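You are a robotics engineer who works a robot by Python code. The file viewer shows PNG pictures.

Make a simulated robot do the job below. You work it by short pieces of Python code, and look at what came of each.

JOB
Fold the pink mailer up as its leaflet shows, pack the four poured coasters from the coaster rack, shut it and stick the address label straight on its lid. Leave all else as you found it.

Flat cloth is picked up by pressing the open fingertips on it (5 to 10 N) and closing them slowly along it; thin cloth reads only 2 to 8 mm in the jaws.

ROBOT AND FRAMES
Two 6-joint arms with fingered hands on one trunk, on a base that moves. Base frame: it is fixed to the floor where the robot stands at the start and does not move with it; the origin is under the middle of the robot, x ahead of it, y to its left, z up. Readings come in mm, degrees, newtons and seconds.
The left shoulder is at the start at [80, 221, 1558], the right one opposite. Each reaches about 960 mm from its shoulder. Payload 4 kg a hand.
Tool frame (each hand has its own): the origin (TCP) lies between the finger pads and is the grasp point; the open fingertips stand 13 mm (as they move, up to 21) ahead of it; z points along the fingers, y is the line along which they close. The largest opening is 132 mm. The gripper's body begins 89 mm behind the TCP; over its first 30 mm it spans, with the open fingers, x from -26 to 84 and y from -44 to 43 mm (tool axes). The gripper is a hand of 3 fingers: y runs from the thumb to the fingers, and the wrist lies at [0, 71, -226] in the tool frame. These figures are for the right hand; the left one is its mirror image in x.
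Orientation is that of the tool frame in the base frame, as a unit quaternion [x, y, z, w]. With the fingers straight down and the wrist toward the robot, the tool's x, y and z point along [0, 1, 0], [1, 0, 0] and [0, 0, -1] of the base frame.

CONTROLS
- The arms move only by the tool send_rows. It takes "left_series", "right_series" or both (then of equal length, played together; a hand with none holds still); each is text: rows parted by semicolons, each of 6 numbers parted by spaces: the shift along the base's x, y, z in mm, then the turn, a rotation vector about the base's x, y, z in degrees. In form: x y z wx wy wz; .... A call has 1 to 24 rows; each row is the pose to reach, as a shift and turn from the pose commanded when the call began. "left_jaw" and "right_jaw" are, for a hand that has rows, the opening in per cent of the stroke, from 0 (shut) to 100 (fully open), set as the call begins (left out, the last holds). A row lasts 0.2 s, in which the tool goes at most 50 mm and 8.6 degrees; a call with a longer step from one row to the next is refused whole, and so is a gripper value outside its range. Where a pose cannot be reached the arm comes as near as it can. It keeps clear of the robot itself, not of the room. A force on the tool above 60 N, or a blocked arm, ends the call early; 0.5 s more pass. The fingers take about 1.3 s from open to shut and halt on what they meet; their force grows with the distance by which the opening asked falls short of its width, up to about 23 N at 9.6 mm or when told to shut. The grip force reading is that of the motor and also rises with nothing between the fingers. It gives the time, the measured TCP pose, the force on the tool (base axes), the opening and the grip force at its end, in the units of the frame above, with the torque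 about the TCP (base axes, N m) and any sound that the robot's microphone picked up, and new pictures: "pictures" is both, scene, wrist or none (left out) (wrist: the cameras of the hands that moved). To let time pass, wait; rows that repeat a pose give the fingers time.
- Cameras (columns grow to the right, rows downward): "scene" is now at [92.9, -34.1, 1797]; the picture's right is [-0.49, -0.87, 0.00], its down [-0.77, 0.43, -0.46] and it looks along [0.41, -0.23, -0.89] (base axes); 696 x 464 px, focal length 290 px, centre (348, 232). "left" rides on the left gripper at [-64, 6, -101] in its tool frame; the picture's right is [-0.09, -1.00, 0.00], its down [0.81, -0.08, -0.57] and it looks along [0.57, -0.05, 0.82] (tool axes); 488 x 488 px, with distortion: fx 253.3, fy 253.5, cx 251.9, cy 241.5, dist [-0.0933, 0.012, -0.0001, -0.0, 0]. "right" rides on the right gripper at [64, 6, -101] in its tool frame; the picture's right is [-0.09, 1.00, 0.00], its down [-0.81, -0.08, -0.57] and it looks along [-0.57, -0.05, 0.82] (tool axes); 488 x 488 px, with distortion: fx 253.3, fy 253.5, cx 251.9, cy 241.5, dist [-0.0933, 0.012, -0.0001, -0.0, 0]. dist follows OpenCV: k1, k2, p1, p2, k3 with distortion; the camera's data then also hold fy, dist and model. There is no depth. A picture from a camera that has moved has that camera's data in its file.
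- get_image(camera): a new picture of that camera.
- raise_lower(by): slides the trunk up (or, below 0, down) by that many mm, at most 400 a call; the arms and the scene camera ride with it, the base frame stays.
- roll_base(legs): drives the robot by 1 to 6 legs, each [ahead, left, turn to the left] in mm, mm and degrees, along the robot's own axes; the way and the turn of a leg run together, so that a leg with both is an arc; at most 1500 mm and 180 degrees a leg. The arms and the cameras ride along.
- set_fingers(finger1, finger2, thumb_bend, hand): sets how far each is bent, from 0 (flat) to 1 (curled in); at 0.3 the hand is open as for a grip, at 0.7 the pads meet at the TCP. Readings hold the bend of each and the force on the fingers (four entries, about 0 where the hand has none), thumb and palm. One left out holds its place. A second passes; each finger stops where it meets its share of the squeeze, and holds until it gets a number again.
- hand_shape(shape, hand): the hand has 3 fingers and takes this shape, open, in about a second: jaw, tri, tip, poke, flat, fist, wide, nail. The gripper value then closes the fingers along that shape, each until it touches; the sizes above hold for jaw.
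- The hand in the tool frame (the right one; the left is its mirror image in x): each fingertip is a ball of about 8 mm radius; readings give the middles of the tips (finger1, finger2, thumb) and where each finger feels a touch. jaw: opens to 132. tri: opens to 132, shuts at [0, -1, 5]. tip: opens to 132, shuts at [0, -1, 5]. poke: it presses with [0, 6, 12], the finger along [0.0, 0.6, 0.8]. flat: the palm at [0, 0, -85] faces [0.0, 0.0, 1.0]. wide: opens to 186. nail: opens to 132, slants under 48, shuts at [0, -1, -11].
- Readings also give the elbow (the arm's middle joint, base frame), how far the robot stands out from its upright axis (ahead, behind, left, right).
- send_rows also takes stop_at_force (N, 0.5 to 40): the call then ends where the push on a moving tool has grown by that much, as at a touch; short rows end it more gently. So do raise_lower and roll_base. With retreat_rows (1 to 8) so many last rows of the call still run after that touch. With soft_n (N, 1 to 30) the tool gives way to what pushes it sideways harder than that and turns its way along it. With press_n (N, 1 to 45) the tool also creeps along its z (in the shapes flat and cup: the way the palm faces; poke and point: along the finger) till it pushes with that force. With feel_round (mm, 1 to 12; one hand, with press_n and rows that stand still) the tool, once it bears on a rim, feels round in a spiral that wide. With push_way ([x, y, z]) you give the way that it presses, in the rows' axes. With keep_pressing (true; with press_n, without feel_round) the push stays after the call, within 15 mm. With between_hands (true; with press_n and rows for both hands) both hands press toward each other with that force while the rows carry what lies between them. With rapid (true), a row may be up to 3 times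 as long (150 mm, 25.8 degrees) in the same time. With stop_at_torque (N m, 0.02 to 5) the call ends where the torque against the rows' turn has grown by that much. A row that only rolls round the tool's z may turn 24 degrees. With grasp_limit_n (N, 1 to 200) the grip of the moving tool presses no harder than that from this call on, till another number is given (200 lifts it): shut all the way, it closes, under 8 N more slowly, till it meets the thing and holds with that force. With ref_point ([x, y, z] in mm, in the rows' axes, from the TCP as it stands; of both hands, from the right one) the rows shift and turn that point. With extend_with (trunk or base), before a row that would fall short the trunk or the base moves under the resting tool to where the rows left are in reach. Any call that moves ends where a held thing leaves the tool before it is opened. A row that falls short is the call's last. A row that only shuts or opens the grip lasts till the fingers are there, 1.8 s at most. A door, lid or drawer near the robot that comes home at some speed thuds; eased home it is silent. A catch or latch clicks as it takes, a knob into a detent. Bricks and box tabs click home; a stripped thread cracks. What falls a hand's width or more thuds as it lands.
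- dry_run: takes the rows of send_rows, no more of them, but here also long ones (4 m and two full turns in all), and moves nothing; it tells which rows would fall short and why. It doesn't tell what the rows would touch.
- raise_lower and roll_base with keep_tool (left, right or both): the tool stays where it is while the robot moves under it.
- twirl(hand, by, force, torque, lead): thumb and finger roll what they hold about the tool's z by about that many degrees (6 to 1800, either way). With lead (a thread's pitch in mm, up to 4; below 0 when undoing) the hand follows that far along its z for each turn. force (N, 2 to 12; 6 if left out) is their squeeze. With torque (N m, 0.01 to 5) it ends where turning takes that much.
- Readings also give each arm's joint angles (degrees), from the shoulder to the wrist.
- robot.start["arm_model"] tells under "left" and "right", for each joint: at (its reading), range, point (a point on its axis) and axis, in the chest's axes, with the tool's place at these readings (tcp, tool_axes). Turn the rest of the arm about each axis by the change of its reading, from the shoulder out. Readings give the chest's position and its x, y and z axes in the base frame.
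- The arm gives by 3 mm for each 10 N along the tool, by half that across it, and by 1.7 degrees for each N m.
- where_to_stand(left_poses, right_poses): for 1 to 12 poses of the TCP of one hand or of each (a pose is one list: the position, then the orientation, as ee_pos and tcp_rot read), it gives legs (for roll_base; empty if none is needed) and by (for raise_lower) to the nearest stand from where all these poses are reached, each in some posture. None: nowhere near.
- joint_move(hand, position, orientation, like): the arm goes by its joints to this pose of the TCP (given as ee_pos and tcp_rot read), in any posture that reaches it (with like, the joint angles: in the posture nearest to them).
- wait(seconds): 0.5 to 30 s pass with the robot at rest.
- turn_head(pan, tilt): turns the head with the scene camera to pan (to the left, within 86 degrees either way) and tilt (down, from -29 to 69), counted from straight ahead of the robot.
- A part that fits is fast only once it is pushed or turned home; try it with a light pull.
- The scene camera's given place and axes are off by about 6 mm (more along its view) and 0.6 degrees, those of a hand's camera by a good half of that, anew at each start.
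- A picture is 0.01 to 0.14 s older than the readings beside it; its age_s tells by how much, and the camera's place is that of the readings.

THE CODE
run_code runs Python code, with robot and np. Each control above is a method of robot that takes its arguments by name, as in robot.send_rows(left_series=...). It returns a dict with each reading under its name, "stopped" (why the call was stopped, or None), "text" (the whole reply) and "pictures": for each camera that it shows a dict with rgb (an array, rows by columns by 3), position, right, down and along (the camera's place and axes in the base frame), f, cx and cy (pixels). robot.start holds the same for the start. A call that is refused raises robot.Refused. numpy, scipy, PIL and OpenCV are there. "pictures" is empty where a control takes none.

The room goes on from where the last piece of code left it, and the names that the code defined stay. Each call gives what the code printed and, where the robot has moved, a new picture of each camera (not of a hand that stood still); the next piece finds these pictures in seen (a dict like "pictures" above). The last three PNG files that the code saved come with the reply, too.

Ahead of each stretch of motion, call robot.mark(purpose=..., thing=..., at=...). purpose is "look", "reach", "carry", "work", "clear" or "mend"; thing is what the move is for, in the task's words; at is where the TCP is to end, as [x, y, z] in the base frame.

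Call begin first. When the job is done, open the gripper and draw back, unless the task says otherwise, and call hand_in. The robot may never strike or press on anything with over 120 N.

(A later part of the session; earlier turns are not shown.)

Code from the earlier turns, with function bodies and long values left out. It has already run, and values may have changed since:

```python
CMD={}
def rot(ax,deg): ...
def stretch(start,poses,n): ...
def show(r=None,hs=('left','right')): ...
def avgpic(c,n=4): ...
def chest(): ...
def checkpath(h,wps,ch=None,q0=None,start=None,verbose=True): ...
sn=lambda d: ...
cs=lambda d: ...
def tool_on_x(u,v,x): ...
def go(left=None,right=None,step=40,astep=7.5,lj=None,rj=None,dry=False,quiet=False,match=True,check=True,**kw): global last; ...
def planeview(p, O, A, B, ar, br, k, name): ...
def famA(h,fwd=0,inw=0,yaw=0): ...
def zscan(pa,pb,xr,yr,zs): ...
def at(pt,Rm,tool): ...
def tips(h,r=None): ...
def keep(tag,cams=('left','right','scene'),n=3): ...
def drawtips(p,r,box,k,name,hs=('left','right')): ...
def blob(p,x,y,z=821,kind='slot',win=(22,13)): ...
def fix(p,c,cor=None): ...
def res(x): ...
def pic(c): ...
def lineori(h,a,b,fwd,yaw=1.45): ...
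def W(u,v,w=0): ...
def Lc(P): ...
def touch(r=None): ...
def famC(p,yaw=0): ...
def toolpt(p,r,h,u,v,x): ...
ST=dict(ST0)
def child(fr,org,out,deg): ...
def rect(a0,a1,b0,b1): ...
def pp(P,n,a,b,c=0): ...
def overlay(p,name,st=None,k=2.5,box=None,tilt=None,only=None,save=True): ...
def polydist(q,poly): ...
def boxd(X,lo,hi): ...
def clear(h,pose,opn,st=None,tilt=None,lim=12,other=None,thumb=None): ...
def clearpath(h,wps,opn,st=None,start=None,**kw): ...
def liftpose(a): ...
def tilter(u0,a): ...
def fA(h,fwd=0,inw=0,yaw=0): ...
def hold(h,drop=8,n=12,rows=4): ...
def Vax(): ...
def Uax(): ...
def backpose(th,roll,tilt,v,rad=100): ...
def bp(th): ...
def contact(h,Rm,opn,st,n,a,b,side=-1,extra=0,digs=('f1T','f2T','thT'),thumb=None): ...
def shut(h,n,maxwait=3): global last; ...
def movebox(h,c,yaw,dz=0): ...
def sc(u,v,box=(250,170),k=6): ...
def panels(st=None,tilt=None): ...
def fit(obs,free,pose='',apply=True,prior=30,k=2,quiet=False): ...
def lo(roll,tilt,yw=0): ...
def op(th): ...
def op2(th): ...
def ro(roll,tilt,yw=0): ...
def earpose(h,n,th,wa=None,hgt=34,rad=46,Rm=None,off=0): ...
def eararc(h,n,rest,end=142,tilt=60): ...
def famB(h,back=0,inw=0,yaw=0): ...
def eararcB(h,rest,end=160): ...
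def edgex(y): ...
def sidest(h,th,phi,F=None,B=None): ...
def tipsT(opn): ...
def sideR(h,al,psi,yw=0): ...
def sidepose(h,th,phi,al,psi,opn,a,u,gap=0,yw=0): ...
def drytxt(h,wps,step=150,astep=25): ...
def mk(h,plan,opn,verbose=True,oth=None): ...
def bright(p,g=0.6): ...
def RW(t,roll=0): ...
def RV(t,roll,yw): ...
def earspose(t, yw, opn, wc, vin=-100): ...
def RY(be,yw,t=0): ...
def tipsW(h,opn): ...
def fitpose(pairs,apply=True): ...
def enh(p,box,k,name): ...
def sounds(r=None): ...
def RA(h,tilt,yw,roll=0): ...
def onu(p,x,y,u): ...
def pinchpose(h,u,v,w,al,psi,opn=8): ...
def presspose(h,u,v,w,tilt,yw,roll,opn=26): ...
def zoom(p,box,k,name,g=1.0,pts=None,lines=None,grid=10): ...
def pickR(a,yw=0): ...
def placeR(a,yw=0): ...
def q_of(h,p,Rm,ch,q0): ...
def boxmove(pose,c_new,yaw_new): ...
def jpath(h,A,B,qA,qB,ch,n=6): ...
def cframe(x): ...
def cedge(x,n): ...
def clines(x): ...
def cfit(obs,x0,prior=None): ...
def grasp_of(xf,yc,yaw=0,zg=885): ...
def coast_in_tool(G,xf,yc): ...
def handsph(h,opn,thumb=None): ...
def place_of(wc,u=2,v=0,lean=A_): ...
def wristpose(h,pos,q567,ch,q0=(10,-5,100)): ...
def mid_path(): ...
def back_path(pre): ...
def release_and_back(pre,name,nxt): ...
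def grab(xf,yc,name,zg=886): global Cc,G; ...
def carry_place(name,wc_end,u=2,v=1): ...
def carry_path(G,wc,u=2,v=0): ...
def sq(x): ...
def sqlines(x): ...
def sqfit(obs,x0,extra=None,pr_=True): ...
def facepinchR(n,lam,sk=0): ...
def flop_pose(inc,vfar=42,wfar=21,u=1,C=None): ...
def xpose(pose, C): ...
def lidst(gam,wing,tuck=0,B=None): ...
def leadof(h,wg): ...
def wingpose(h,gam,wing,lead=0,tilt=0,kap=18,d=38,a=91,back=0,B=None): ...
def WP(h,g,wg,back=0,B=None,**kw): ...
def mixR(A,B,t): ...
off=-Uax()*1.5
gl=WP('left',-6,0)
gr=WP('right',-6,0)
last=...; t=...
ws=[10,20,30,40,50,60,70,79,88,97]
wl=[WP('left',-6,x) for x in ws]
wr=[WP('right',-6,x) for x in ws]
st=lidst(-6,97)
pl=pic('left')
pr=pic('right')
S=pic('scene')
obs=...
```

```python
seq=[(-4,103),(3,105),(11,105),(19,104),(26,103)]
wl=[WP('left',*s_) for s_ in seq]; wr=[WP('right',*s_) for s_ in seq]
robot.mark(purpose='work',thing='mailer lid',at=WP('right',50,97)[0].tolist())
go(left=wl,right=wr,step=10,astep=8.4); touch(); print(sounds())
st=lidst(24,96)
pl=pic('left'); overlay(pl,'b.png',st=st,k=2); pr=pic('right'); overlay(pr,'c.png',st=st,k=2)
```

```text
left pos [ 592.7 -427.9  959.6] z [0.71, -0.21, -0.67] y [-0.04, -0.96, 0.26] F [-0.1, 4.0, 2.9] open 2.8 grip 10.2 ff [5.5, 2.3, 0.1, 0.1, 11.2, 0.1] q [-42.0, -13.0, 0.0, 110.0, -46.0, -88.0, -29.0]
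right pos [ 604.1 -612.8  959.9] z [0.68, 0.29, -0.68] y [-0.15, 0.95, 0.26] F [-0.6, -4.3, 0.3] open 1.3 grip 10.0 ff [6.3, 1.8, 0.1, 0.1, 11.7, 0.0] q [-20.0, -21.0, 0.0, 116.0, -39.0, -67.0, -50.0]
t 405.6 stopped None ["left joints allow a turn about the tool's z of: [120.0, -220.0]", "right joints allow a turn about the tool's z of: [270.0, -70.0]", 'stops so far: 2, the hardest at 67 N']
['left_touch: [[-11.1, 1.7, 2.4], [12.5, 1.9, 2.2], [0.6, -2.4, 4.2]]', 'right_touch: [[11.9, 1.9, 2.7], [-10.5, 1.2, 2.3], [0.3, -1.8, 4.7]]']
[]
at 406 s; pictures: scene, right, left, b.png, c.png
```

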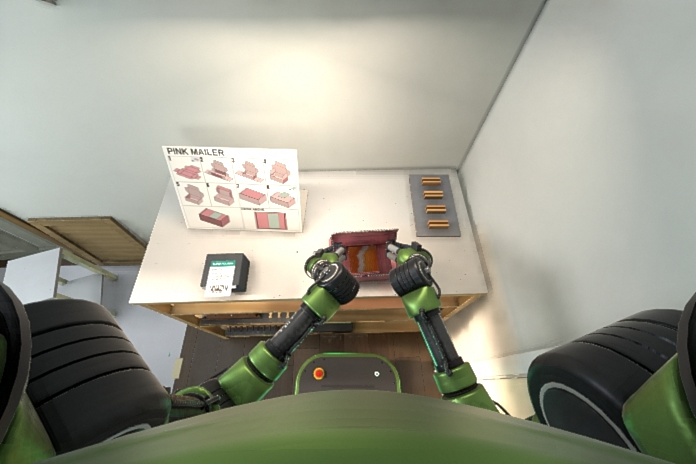

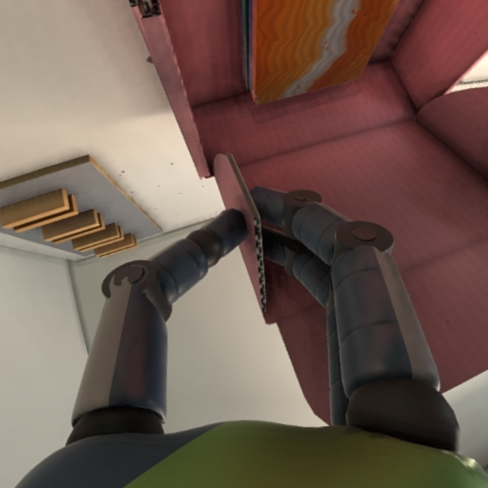

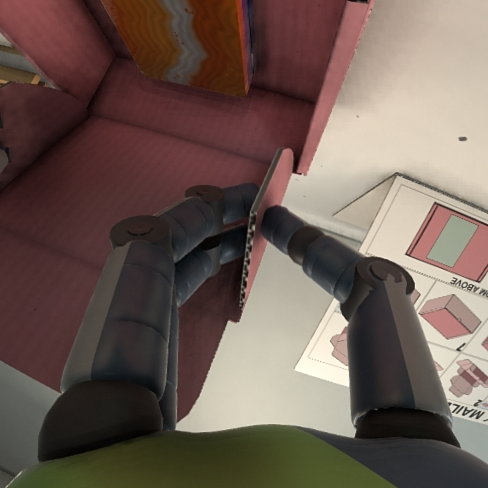

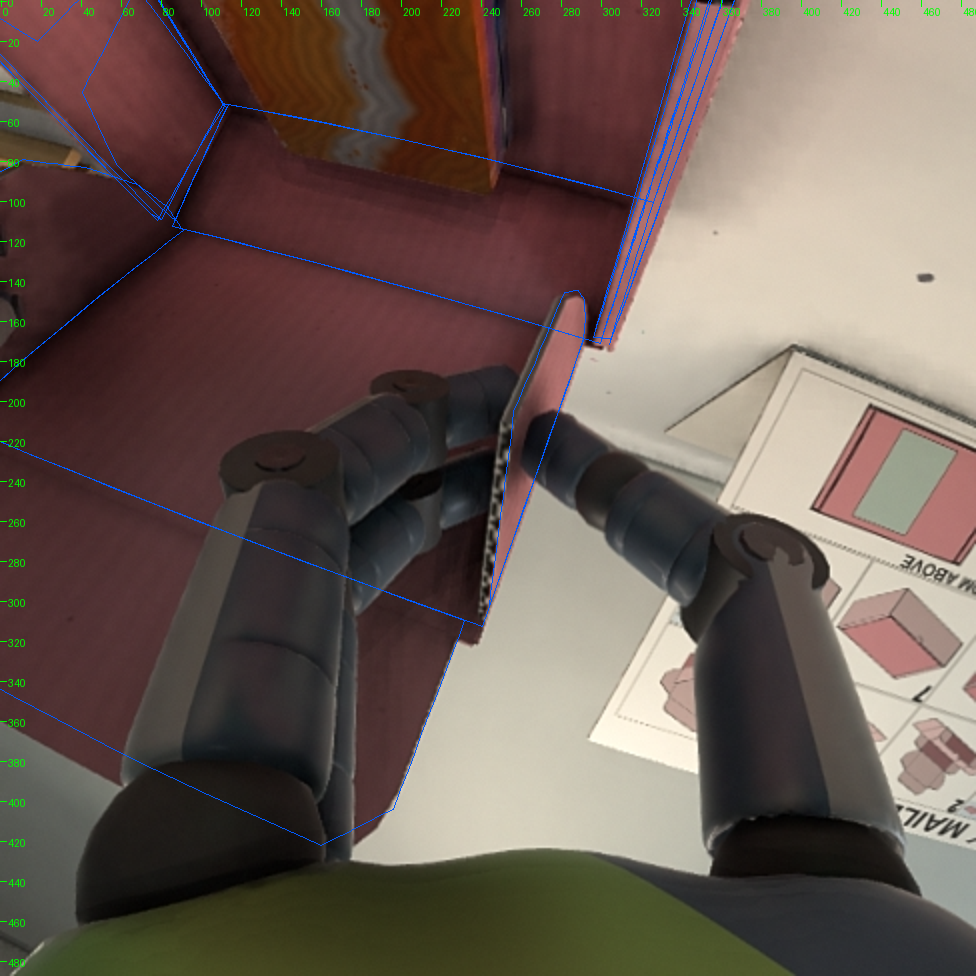

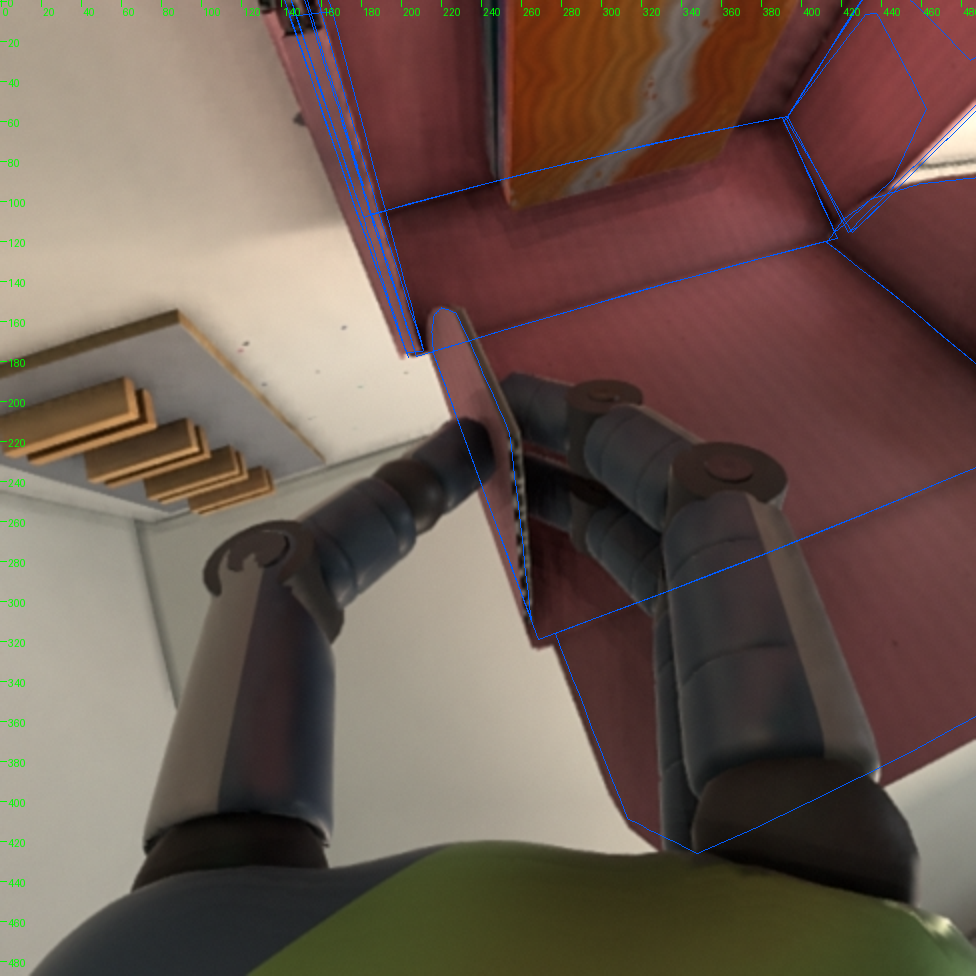

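```python
seq=[(33,102),(40,101),(46,100),(52,99)]
wl=[WP('left',*s_) for s_ in seq]; wr=[WP('right',*s_) for s_ in seq]
go(left=wl,right=wr,step=10,astep=8.4); touch(); print(sounds())
st=lidst(50,93)
pl=pic('left'); overlay(pl,'b.png',st=st,k=2); pr=pic('right'); overlay(pr,'c.png',st=st,k=2); S=pic('scene'); overlay(S,'a.png',st=st,k=8,box=(300,205,425,315))
```

```text
left pos [ 568.3 -426.5  918.5] z [0.92, -0.22, -0.31] y [-0.19, -0.97, 0.14] F [-2.6, 2.5, 1.5] open 1.9 grip 9.7 ff [5.4, 2.0, 0.1, 0.0, 10.4, 0.0] q [-55.0, -18.0, 0.0, 90.0, -73.0, -79.0, 9.0]
right pos [ 581.  -618.   916.9] z [0.89, 0.33, -0.31] y [-0.3, 0.94, 0.14] F [0.5, -3.3, -0.6] open 1.5 grip 10.2 ff [6.4, 1.3, 0.1, 0.0, 11.0, 0.0] q [-25.0, -28.0, 0.0, 97.0, -84.0, -43.0, 5.0]
t 407.9 stopped None ["left joints allow a turn about the tool's z of: [110.0, -220.0]", "right joints allow a turn about the tool's z of: [270.0, -60.0]", 'stops so far: 2, the hardest at 67 N']
['left_touch: [[-10.8, 1.2, 2.7], [11.4, 1.9, 2.2], [-0.6, -2.3, 6.3]]', 'right_touch: [[12.1, 1.8, 2.1], [-11.1, 0.0, 2.9], [0.1, -3.3, 4.5]]']
[]
at 408 s; pictures: scene, right, left, b.png, c.png, a.png
```

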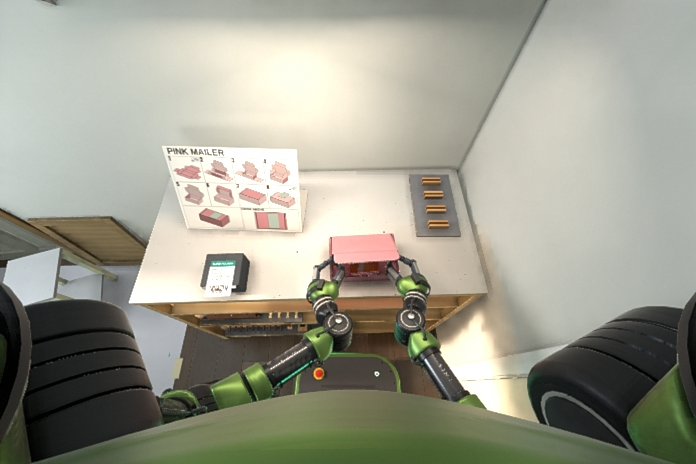

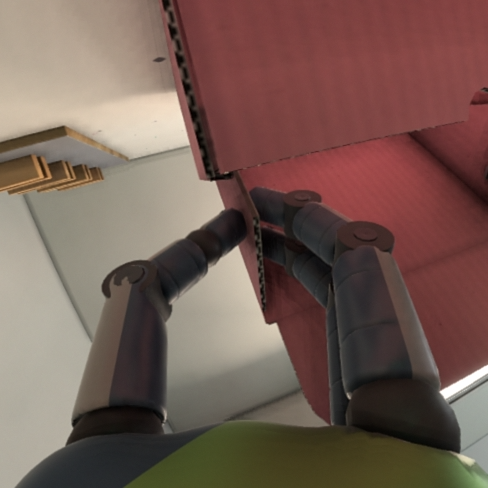

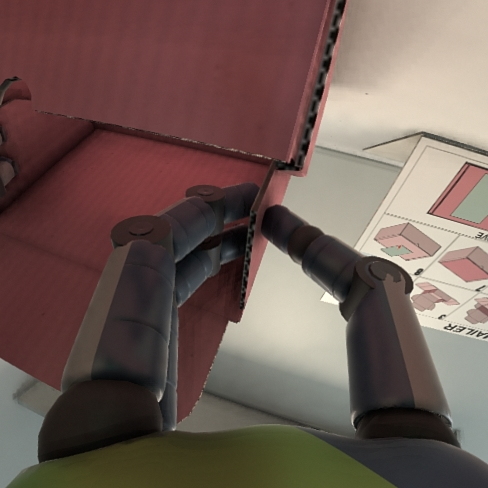

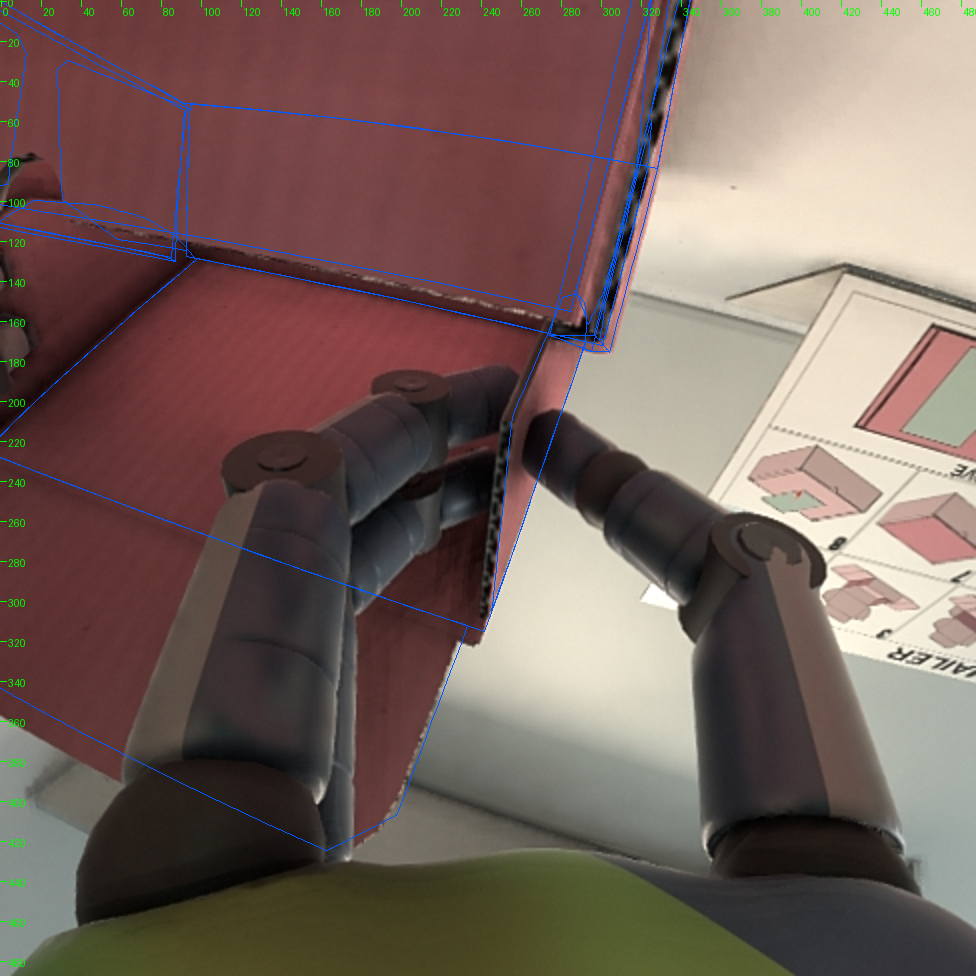

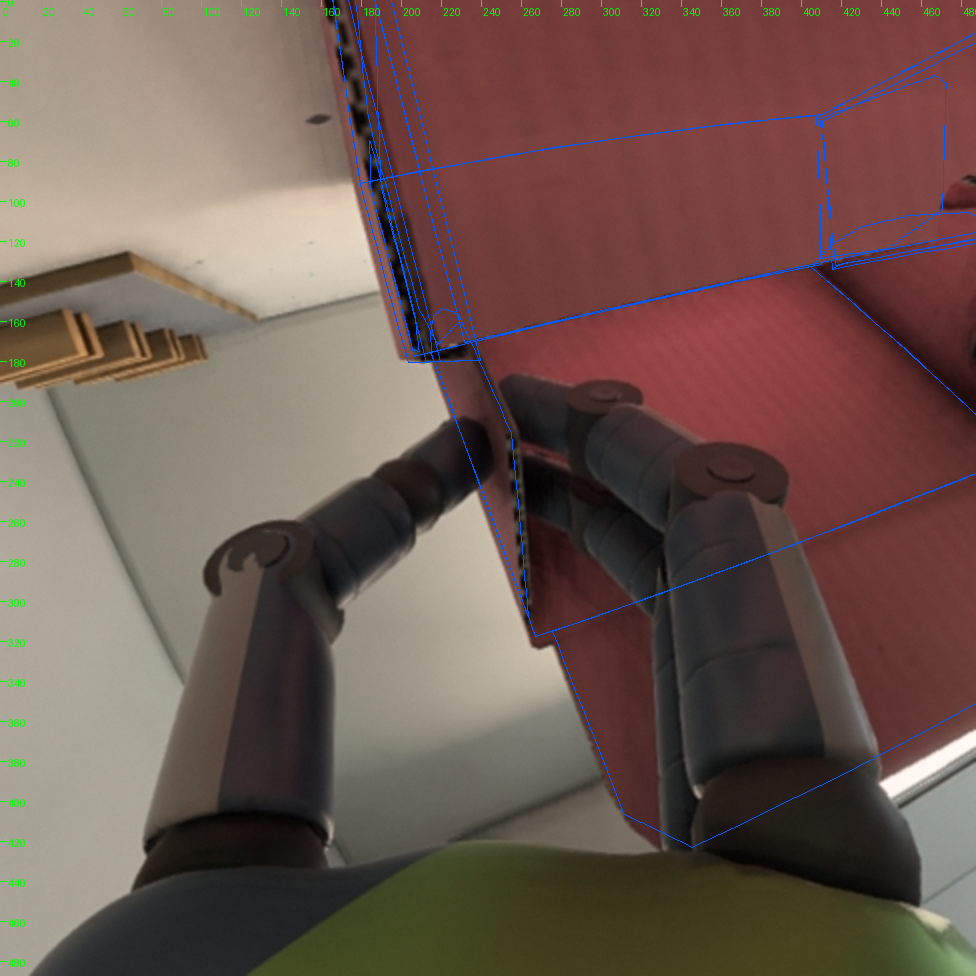

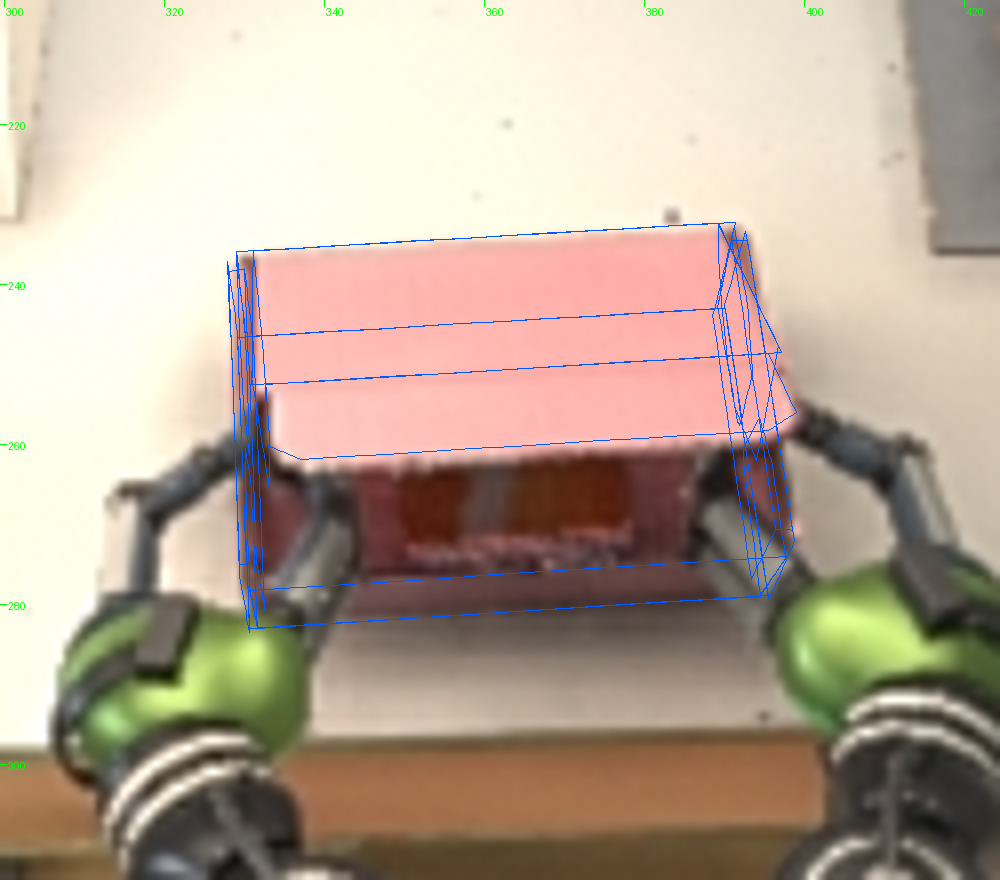

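```python
ST.update(lidst(50,90))
def leanR(h,tilt,rho,yw=0): return rot(Vax(),-rho)@RA(h,tilt,yw,0)
print(leanR('right',28,30).round(2))
def thumb_on(h,Rm,opn,st,n,a,b,gap=0):
    P=panels(st); N=P[n][0][3]; T=tipsT(opn)[2]
    return (pp(P,n,a,b)-N*(3+8+gap)-Rm@T,Rm)
def TP(gam,tk,t,v=0,gap=0,rho=None,B=None):
    nu=gam+tk-90; rho=np.interp(nu,[-45,0,30,77],[5,15,27,47]) if rho is None else rho
    return thumb_on('right',leanR('right',28,rho),34,lidst(gam,90,tk,B=B),'tuck',t,v,gap)
P=panels(); print(Lc(pp(P,'tuck',60,50)),Lc(pp(P,'tuck',0,0)-P['tuck'][0][3]*10))
ch=chest(); q=[-10,0,0,100,-25,-100,-80]
for g,tk,t in ((50,0,50),(50,25,48),(50,50,45),(50,75,41),(55,95,33),(60,105,26),(68,103,22)):
    ps=TP(g,tk,t); e,q=q_of('right',*ps,ch,q); print(g,tk,ps[0].round(),(ps[0]+ps[1]@[0,71,-226]).round(),e,q,clear('right',ps,34,lidst(g,90,tk),lim=14))
# left prop
for yw in (-20,-30,-40):
    Rl=rot([0,0,1],yw)@CMD['left'][1]; f1=np.array([-12,9+8.1,4.5])
    ps=(W(-42,97,80.5)-Rl@f1,Rl)
    print(yw,Rl[:,2].round(2),q_of('left',*ps,ch,last['left_joint angles']),[clear('left',ps,18,lidst(50,90,tk),lim=8) for tk in (40,75)])
```

```text
[[-0.86 -0.29  0.41]
 [-0.05  0.87  0.5 ]
 [-0.5   0.41 -0.76]]
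[-69.84  50.   187.83] [-17.45  -0.   156.92]
50 0 [ 544. -503. 1028.] [ 521. -548. 1260.] 3.8 [-24, -2, 0, 120, -15, -115, -75] {'tuck': (0, 'thT')}
50 25 [ 530. -504. 1010.] [ 485. -550. 1238.] 0.0 [-27, -8, 0, 123, -16, -108, -71] {'tuck': (0, 'thT')}
50 50 [ 525. -504.  990.] [ 452. -552. 1210.] 0.0 [-30, -14, 0, 123, -19, -97, -66] {'tuck': (0, 'thT')}
50 75 [ 529. -504.  971.] [ 418. -555. 1174.] 0.0 [-33, -20, 0, 122, -25, -83, -59] {'tuck': (0, 'thT')}
55 95 [ 534. -504.  952.] [ 388. -556. 1131.] 0.0 [-37, -24, 0, 118, -34, -69, -47] {'tuck': (0, 'thT')}
60 105 [ 535. -504.  942.] [ 370. -557. 1104.] 0.0 [-39, -26, 0, 114, -41, -62, -38] {'tuck': (0, 'thT')}
68 103 [ 530. -504.  928.] [ 363. -558. 1087.] 0.0 [-41, -26, 0, 112, -43, -60, -34] {'tuck': (0, 'thT')}
-20 [ 0.79 -0.52 -0.32] (np.float64(0.0), [-36, -26, 0, 95, -84, -42, 4]) [{'eFL': (6, 'f1T'), 'wL': (-7, 'f2T'), 'oL': (6, 'f1T'), 'sL': (0, 'f1T'), 'iL': (0, 'f1T')}, {'eFL': (6, 'f1T'), 'tuck': (-2, 'f21'), 'wL': (-7, 'f2T'), 'oL': (6, 'f1T'), 'sL': (0, 'f1T'), 'iL': (0, 'f1T')}]
-30 [ 0.69 -0.65 -0.32] (np.float64(0.0), [-23, -27, 0, 96, -91, -21, 3]) [{'eFL': (6, 'f1T'), 'wL': (-6, 'f2T'), 'oL': (6, 'f1T'), 'sL': (0, 'f1T'), 'iL': (0, 'f1T')}, {'eFL': (6, 'f1T'), 'tuck': (1, 'f21'), 'wL': (-6, 'f2T'), 'oL': (6, 'f1T'), 'sL': (0, 'f1T'), 'iL': (0, 'f1T')}]
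-40 [ 0.57 -0.76 -0.32] (np.float64(0.0), [-12, -25, 0, 95, -158, -1, 62]) [{'eFL': (6, 'f1T'), 'wL': (-5, 'f2T'), 'oL': (6, 'f1T'), 'sL': (0, 'f1T'), 'iL': (0, 'f1T')}, {'eFL': (6, 'f1T'), 'tuck': (4, 'f21'), 'wL': (-5, 'f2T'), 'oL': (6, 'f1T'), 'sL': (0, 'f1T'), 'iL': (0, 'f1T')}]
at 408 s; pictures: none, as the robot has not moved
```

```python
def hookpose(gam,tk,hook,rho,v=-10,gap=0,tface=None,B=None):
    """right thumb ball on the tuck's outer edge, 'hook' degrees round its free end (or on its face at tface)"""
    P=panels(lidst(gam,90,tk,B=B)); O,A,Bx,N=P['tuck'][0]; Rm=leanR('right',28,rho)
    c=O+A*(60 if tface is None else tface)+Bx*v-N*3+(8+gap)*(-N*cs(hook)+A*sn(hook))
    return (c-Rm@tipsT(34)[2],Rm)
def backoff(h,dist): p,Rm=CMD[h]; return (p-Rm[:,2]*dist,Rm)
r0=hookpose(48,0,30,8,gap=16)
r1=backoff('right',52); r1=(r1[0]-Vax()*6,r1[1])
wr=[r1,(W(-112,-120,135),mixR(r1[1],r0[1],.3)),(W(-118,-75,190),mixR(r1[1],r0[1],.65)),(W(-98,-20,222),mixR(r1[1],r0[1],.9)),r0]
l1=backoff('left',52); l1=(l1[0]+Vax()*6,l1[1]); lw=(W(-5,178,150),leanR('left',50,8))
wl=[l1,(W(-80,160,120),mixR(l1[1],lw[1],.4)),lw]
for g in (44,50):
    clearpath('right',wr[:1],20,lidst(g,89),lim=10); clearpath('right',wr[1:],34,lidst(g,89),start=r1,lim=20); clearpath('left',wl[:1],20,lidst(g,89),lim=10); clearpath('left',wl[1:],34,lidst(g,89),start=l1,lim=20)
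checkpath('right',wr); checkpath('left',wl); print(drytxt('right',wr)); print(drytxt('left',wl))
for w_ in wr+wl: print(w_[0].round(),(w_[0]+w_[1]@[0,71,-226]).round())
```

```text
right clear {'wR': (5, 'thT', 0)} of 6
right clear {'tuck': (6, 'thT', 24)} of 25
left clear {'wL': (5, 'thT', 0)} of 6
left clear {} of 15
right clear {'wR': (5, 'thT', 0)} of 6
right clear {'tuck': (16, 'thT', 21)} of 25
left clear {'wL': (5, 'thT', 0)} of 6
left clear {} of 15
right worst 11.5 end q [ -23.   -4.    0.  126.  -15. -115.  -77.] min [ -24.  -42.    0.  100.  -85. -115.  -77.] max [-12.  -4.   0. 136. -15. -39.   6.]
left worst 0.0 end q [  5.  -5.   0. 109.  10. -96. -91.] min [-63. -35.   0.  94. -72. -96. -91.] max [  5.  -5.   0. 121.  10. -57.  10.]
right hand would fall short: row 5 (row 5: joint 5 at its end (1 is at the shoulder); short by 19.0 mm and 3.0 degrees; the last pose is in reach with the trunk moved by 50.0 mm; with extend_with the 
every row is in reach
[ 536. -639.  934.] [ 313. -647. 1015.]
[ 497. -647.  958.] [ 313. -668. 1105.]
[ 488. -603. 1012.] [ 373. -638. 1216.]
[ 505. -546. 1044.] [ 450. -589. 1271.]
[ 540. -514. 1057.] [ 511. -559. 1287.]
[ 522. -411.  934.] [ 300. -430. 1015.]
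[ 512. -366.  942.] [ 341. -325. 1102.]
[ 586. -343.  972.] [ 550. -218. 1170.]
at 408 s; pictures: scene
```

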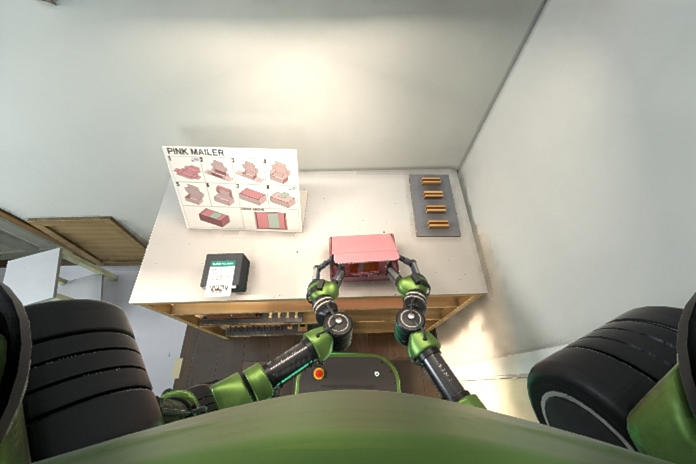

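```python
r0=hookpose(48,0,30,19,v=-20,gap=16)
wr=[r1,(W(-112,-120,135),mixR(r1[1],r0[1],.35)),(W(-116,-75,190),mixR(r1[1],r0[1],.7)),(W(-100,-28,220),mixR(r1[1],r0[1],.95))]
checkpath('right',wr+[r0]); clearpath('right',wr[1:],34,lidst(44,89),start=r1,lim=20)
robot.mark(purpose='clear',thing='wings of the mailer lid',at=r1[0].tolist())
go(left=[(None,None)]*2+[(l1[0],l1[1],18)],right=[(None,None)]*2+[(r1[0],r1[1],18)],lj=14,rj=10,grasp_limit_n=200,quiet=True); print(sounds(),last['left_force'],last['right_force'])
robot.mark(purpose='reach',thing='tuck flap of the mailer lid',at=r0[0].tolist())
go(left=wl[1:],right=wr[1:],lj=26,rj=18,step=35,astep=8.4)
st=lidst(48,89)
pl=avgpic('left'); overlay(pl,'b.png',st=st,k=2); pr=avgpic('right'); overlay(pr,'c.png',st=st,k=2); S=pic('scene'); overlay(S,'a.png',st=st,k=8,box=(300,205,425,315))
```

```text
right worst 0.0 end q [ -25.  -10.    0.  131.  -19. -107.  -74.] min [ -25.  -42.    0.  100.  -85. -107.  -74.] max [-11. -10.   0. 137. -19. -37.   6.]
right clear {} of 19
[] [-0.7, 0.1, -0.2] [-0.3, 0.2, 0.5]
left pos [ 586.1 -340.7  972.2] z [0.14, -0.76, -0.64] y [-0.06, -0.65, 0.76] F [-0.1, 0.0, -0.1] open 35.0 grip 0.0 ff [0.1, 0.0, 0.0, 0.0, 0.1, 0.0] q [6.0, -6.0, 0.0, 110.0, 10.0, -96.0, -91.0]
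right pos [ 503.9 -555.  1040.1] z [0.29, 0.48, -0.82] y [-0.23, 0.87, 0.43] F [-0.7, -0.2, 0.7] open 33.7 grip 0.1 ff [0.0, 0.0, 0.0, 0.0, 0.0, 0.0] q [-23.0, -20.0, 0.0, 136.0, -19.0, -100.0, -74.0]
t 414.0 stopped None ["left joints allow a turn about the tool's z of: [70.0, -30.0]", "right joints allow a turn about the tool's z of: [20.0, -80.0]", 'stops so far: 2, the hardest at 67 N']
at 414 s; pictures: scene, right, left, b.png, c.png, a.png
```

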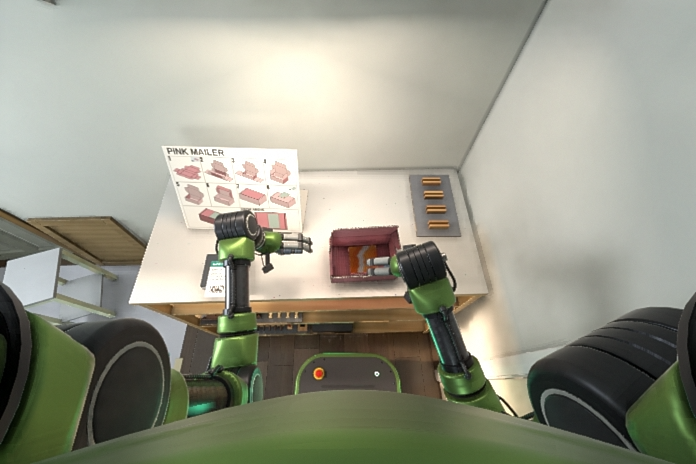

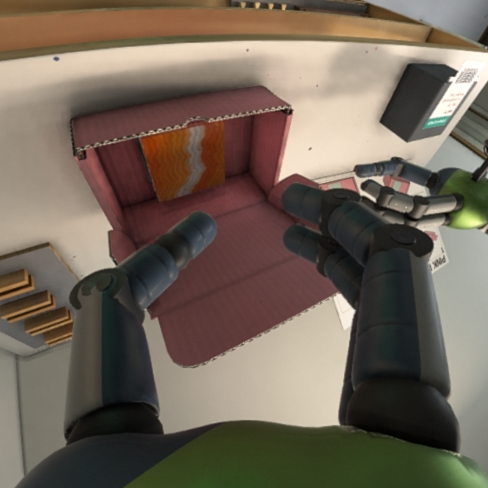

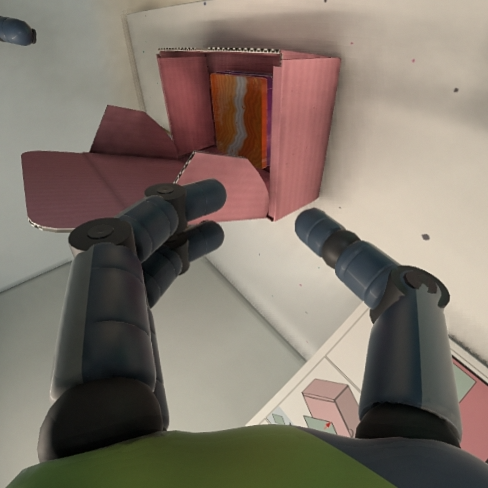

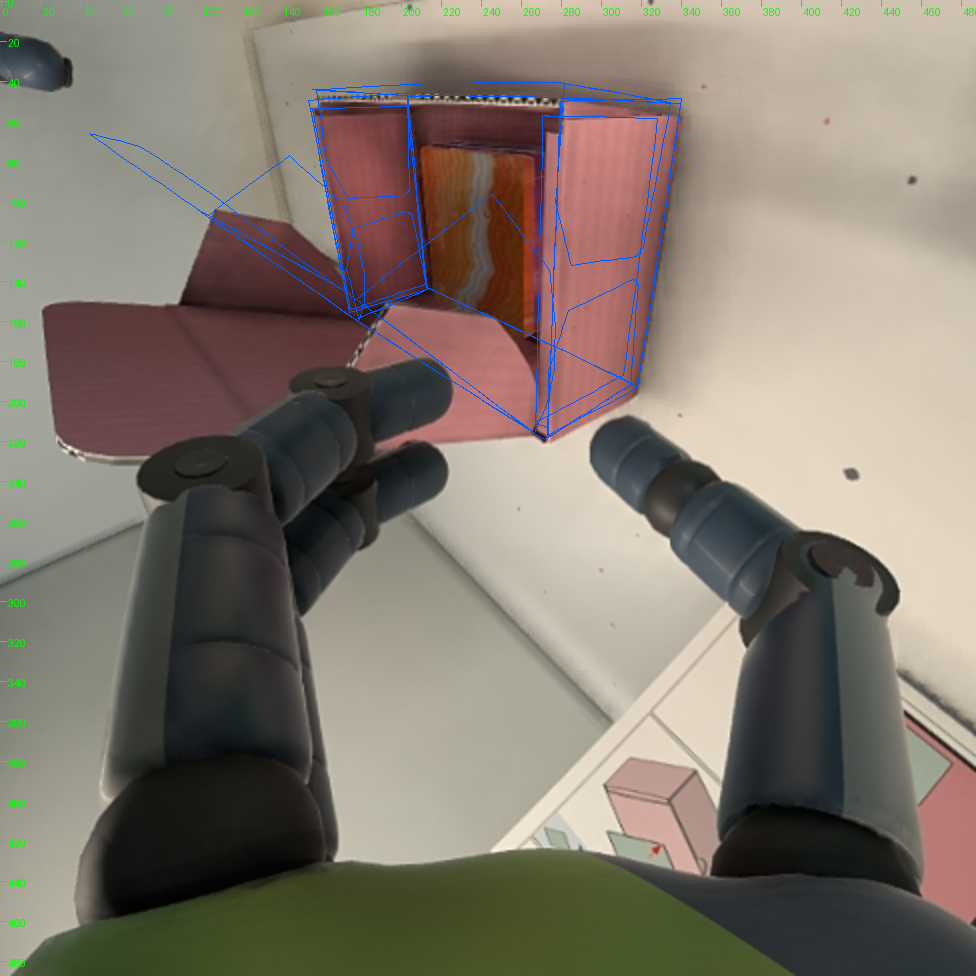

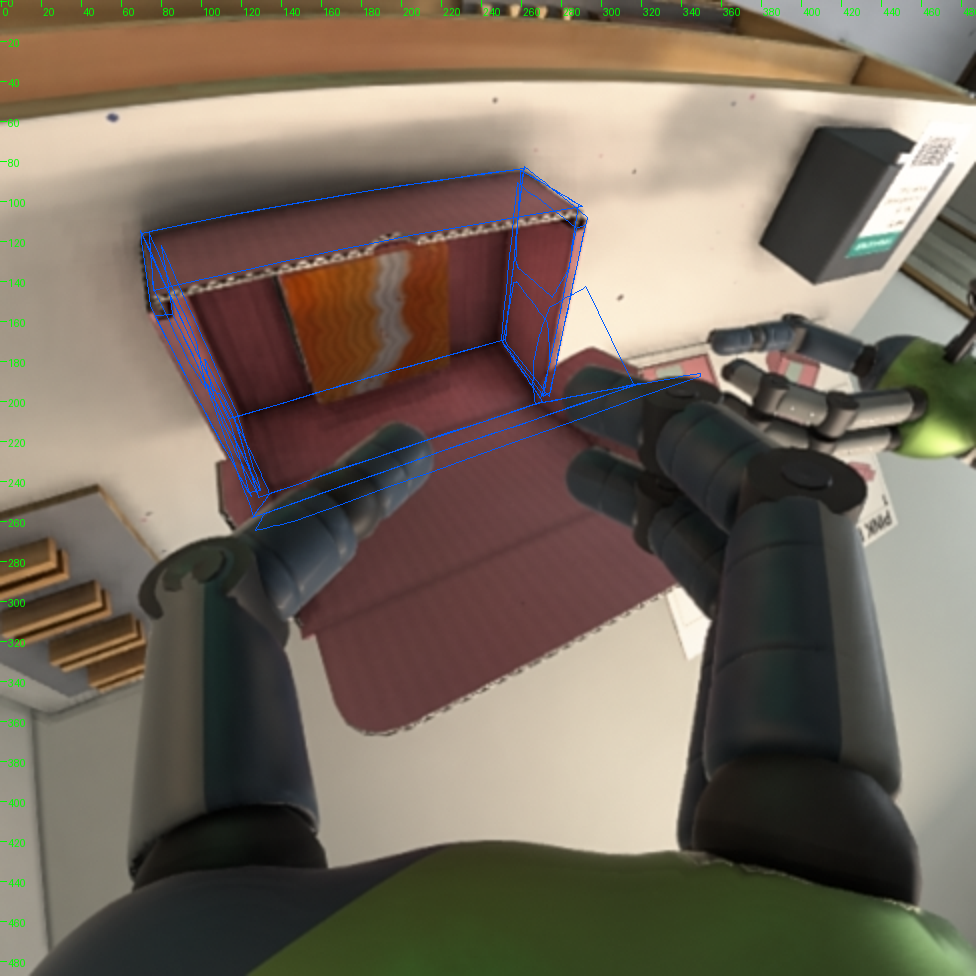

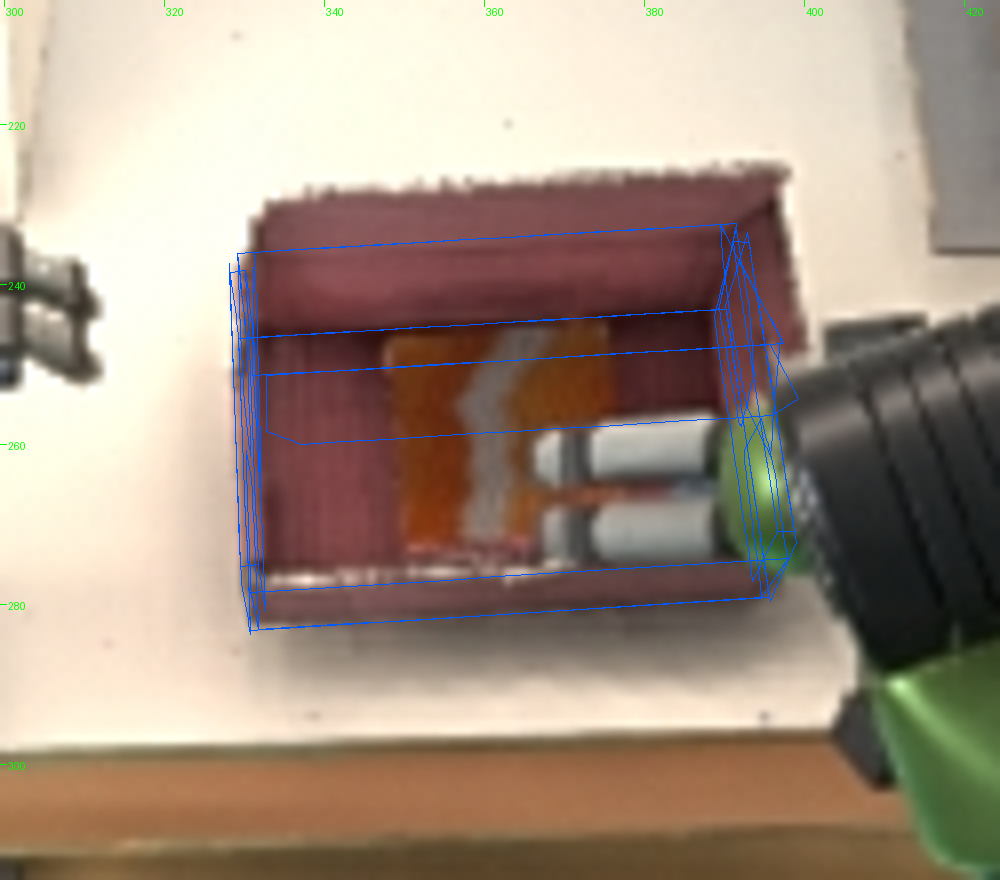

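```python
ST.update(lidst(16,62))
obs=[(pl,'wL',58,101,390,305),(pl,'wL',58,57,497,319),(pl,'wR',58,101,215,210),(pl,'wR',58,57,291,223),(pl,'lid',127,-97,180,304),(pl,'tuck',56.5,-88.5,43,306),(pl,'tuck',56.5,88.5,62,452),
(pr,'lid',127,-97,302,637),(pr,'tuck',56.5,-88.5,362,733),(pr,'wR',58,57,218,462),(pr,'wR',58,101,220,508),(pr,'wL',58,57,592,348),(pl,'base',66.3,109,637,392),(pl,'base',-68,109,680,117),(pr,'base',-68,-109,141,234),(pr,'base',-68,109,524,171)]
fit(obs,['wL','wR','lid','tuck'],pose='x y yaw')
overlay(pl,'b.png',k=3,box=(0,20,360,260)); overlay(pr,'c.png',k=3,box=(50,60,380,390))
```

```text
{'wL': 79.4, 'wR': 79.5, 'lid': 28.1, 'tuck': -1.1} {'c': [603.2, -521.2], 'yaw': 3.2, 'z': 822.5, 'pitch': 0, 'roll': 0, 'dz': 0} res [ 3.08  0.65  1.36  1.65  5.13  7.25 13.21  1.69  4.23  0.64  0.98  1.58  1.16  6.06  2.03  0.94]
at 414 s; pictures: b.png, c.png
```

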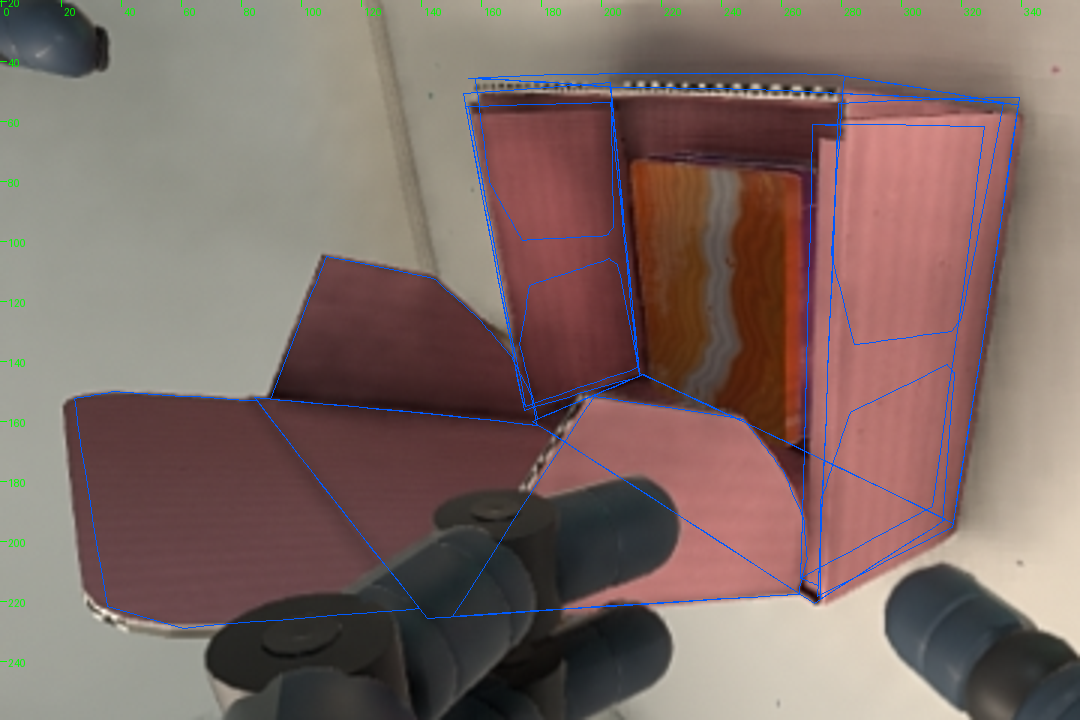

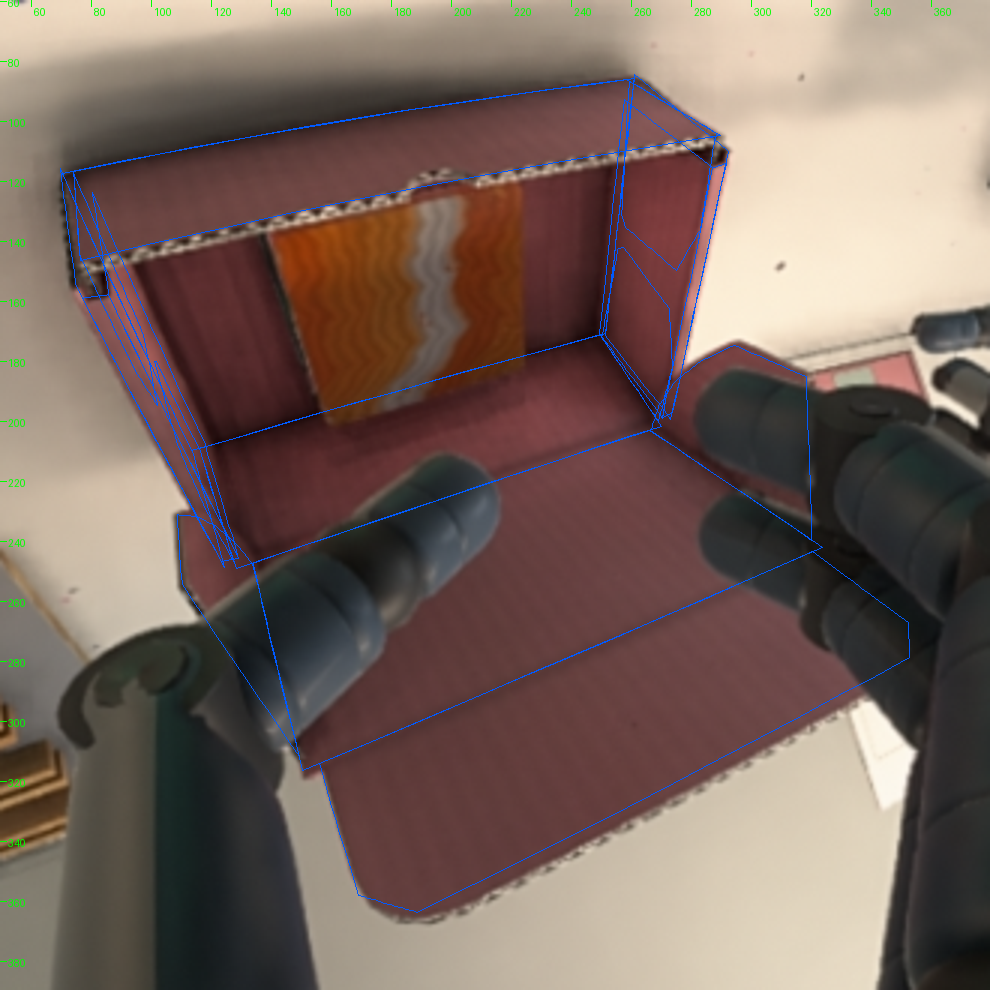

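```python
zoom(pr,(150,280,350,380),5,'a.png',0.8); zoom(pl,(0,130,120,245),8,'b.png',0.8)
def sim2d(path,kt=0.0032,kl=0.0034,mu=0.45,err=(0,0),extra=0.04,Lt=62,verbose=False):
    # path: list of (ball centre u,w relative to the lid hinge, hand lean)
    g=22.;th=0.;g0=21.;t0=0.;gmax=50.;tmax=0.;ft=0.;fg=0.;fth=0.;out=[]
    pts=np.array(path,float); S_=np.concatenate([np.linspace(a,b,1500,endpoint=False) for a,b in zip(pts[:-1],pts[1:])])
    prev=None
    for i,(bu,bw,rho) in enumerate(S_):
        b=np.array([bu,bw])+err
        a=np.array([-sn(g),cs(g)]); t=np.array([-sn(g+th),cs(g+th)]); n=np.array([cs(g+th),sn(g+th)]); c=127*a
        s=np.clip((b-c)@t,0,Lt); q=c+s*t+3*n; d=b-q; D=np.hypot(*d); nn=d/D; tt=np.array([-nn[1],nn[0]])
        Fn=max(0,(8-D)*3.0)
        if prev is not None and Fn>0:
            pb,pg,pth,prho=prev; r=-nn*8
            vb=b-pb+np.radians(rho-prho)*np.array([-r[1],r[0]])
            vq=np.radians(g-pg)*np.array([-q[1],q[0]])+np.radians(th-pth)*np.array([-(q-c)[1],(q-c)[0]])
            ft=np.clip(ft+2.0*((vb-vq)@tt),-mu*Fn,mu*Fn)
        else: ft=0
        prev=(b,g,th,rho); F=-nn*Fn+tt*ft
        Tg=(q[0]*F[1]-q[1]*F[0])/1000; Tt=((q-c)[0]*F[1]-(q-c)[1]*F[0])/1000
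        rg=Tg-kl*(g-g0)-extra*np.clip((g-22)/8,0,1)*0.5; rt=Tt-kt*(th-t0)
        fl=kl*7+extra*.5; fr=kt*7
        g+=0.25*np.sign(rg)*max(0,abs(rg)-fl); th+=1.5*np.sign(rt)*max(0,abs(rt)-fr)
        g0=max(g0,(g+6)/2-7); t0=max(t0,th/2)
        if i%1500==1499: out.append((round(g),round(th),round(float(np.degrees(np.arctan2(nn@t,nn@n)))),round(float((b-c)@t)),round(float(np.hypot(*F)),1)))
    return out
def ballc(g,th,hook,Lt=62,gap=0,tf=None):
    a=np.array([-sn(g),cs(g)]); t=np.array([-sn(g+th),cs(g+th)]); n=np.array([cs(g+th),sn(g+th)])
    return 127*a+(Lt if tf is None else tf)*t+3*n+(7.5+gap)*(n*cs(hook)+t*sn(hook))
plan=[(22,0,35,4,18),(24,6,38,0,18),(27,15,40,0,20),(31,27,40,0,25),(35,40,38,0,32),(38,55,32,0,38),(41,70,24,0,44),(44,85,12,0,48),(47,100,0,0,50)]
path=[(*ballc(g,th,hk,gap=gp),rho) for g,th,hk,gp,rho in plan]
for err in ((0,0),(0,-2),(0,2),(0,-4),(0,3.5)):
    print(err,sim2d(path,err=np.array(err)))
```

```text
(0, 0) [(26, 1, 40, 67, 1.0), (30, 7, 34, 66, 0.6), (36, 15, 17, 64, 0.9), (43, 21, 0, 60, 1.1), (50, 25, 0, 52, 1.4), (58, 26, 0, 41, 1.7), (67, 26, 0, 27, 2.1), (75, 26, 0, 11, 2.6)]
(0, -2) [(26, 1, 22, 65, 0.7), (31, 7, 18, 64, 0.6), (37, 14, 3, 62, 0.8), (43, 20, 0, 59, 1.1), (50, 25, 0, 51, 1.4), (59, 26, 0, 40, 1.7), (67, 26, 0, 26, 2.1), (76, 26, 0, 10, 2.6)]
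(0, 2) [(25, 0, 76, 69, 2.4), (29, 5, 67, 69, 2.8), (31, 23, 54, 68, 1.7), (35, 37, 44, 67, 1.9), (38, 53, 32, 66, 2.2), (41, 68, 20, 65, 2.4), (44, 83, 6, 63, 2.7), (47, 99, 0, 61, 3.1)]
(0, -4) [(27, 2, 7, 63, 0.5), (31, 7, 5, 63, 0.6), (37, 14, 0, 61, 0.8), (44, 20, 0, 57, 1.1), (51, 25, 0, 50, 1.5), (60, 26, 0, 39, 1.7), (68, 26, 0, 25, 2.1), (77, 26, 0, 10, 2.6)]
(0, 3.5) [(22, 0, 128, 70, 0.0), (22, 0, 167, 69, 0.0), (22, 0, -180, 61, 0.0), (22, 0, -180, 47, 0.0), (22, 0, -180, 29, 0.0), (22, 0, -180, 7, 0.0), (22, 0, -173, -15, 0.0), (22, 0, -162, -36, 0.0)]
at 414 s; pictures: a.png, b.png
```

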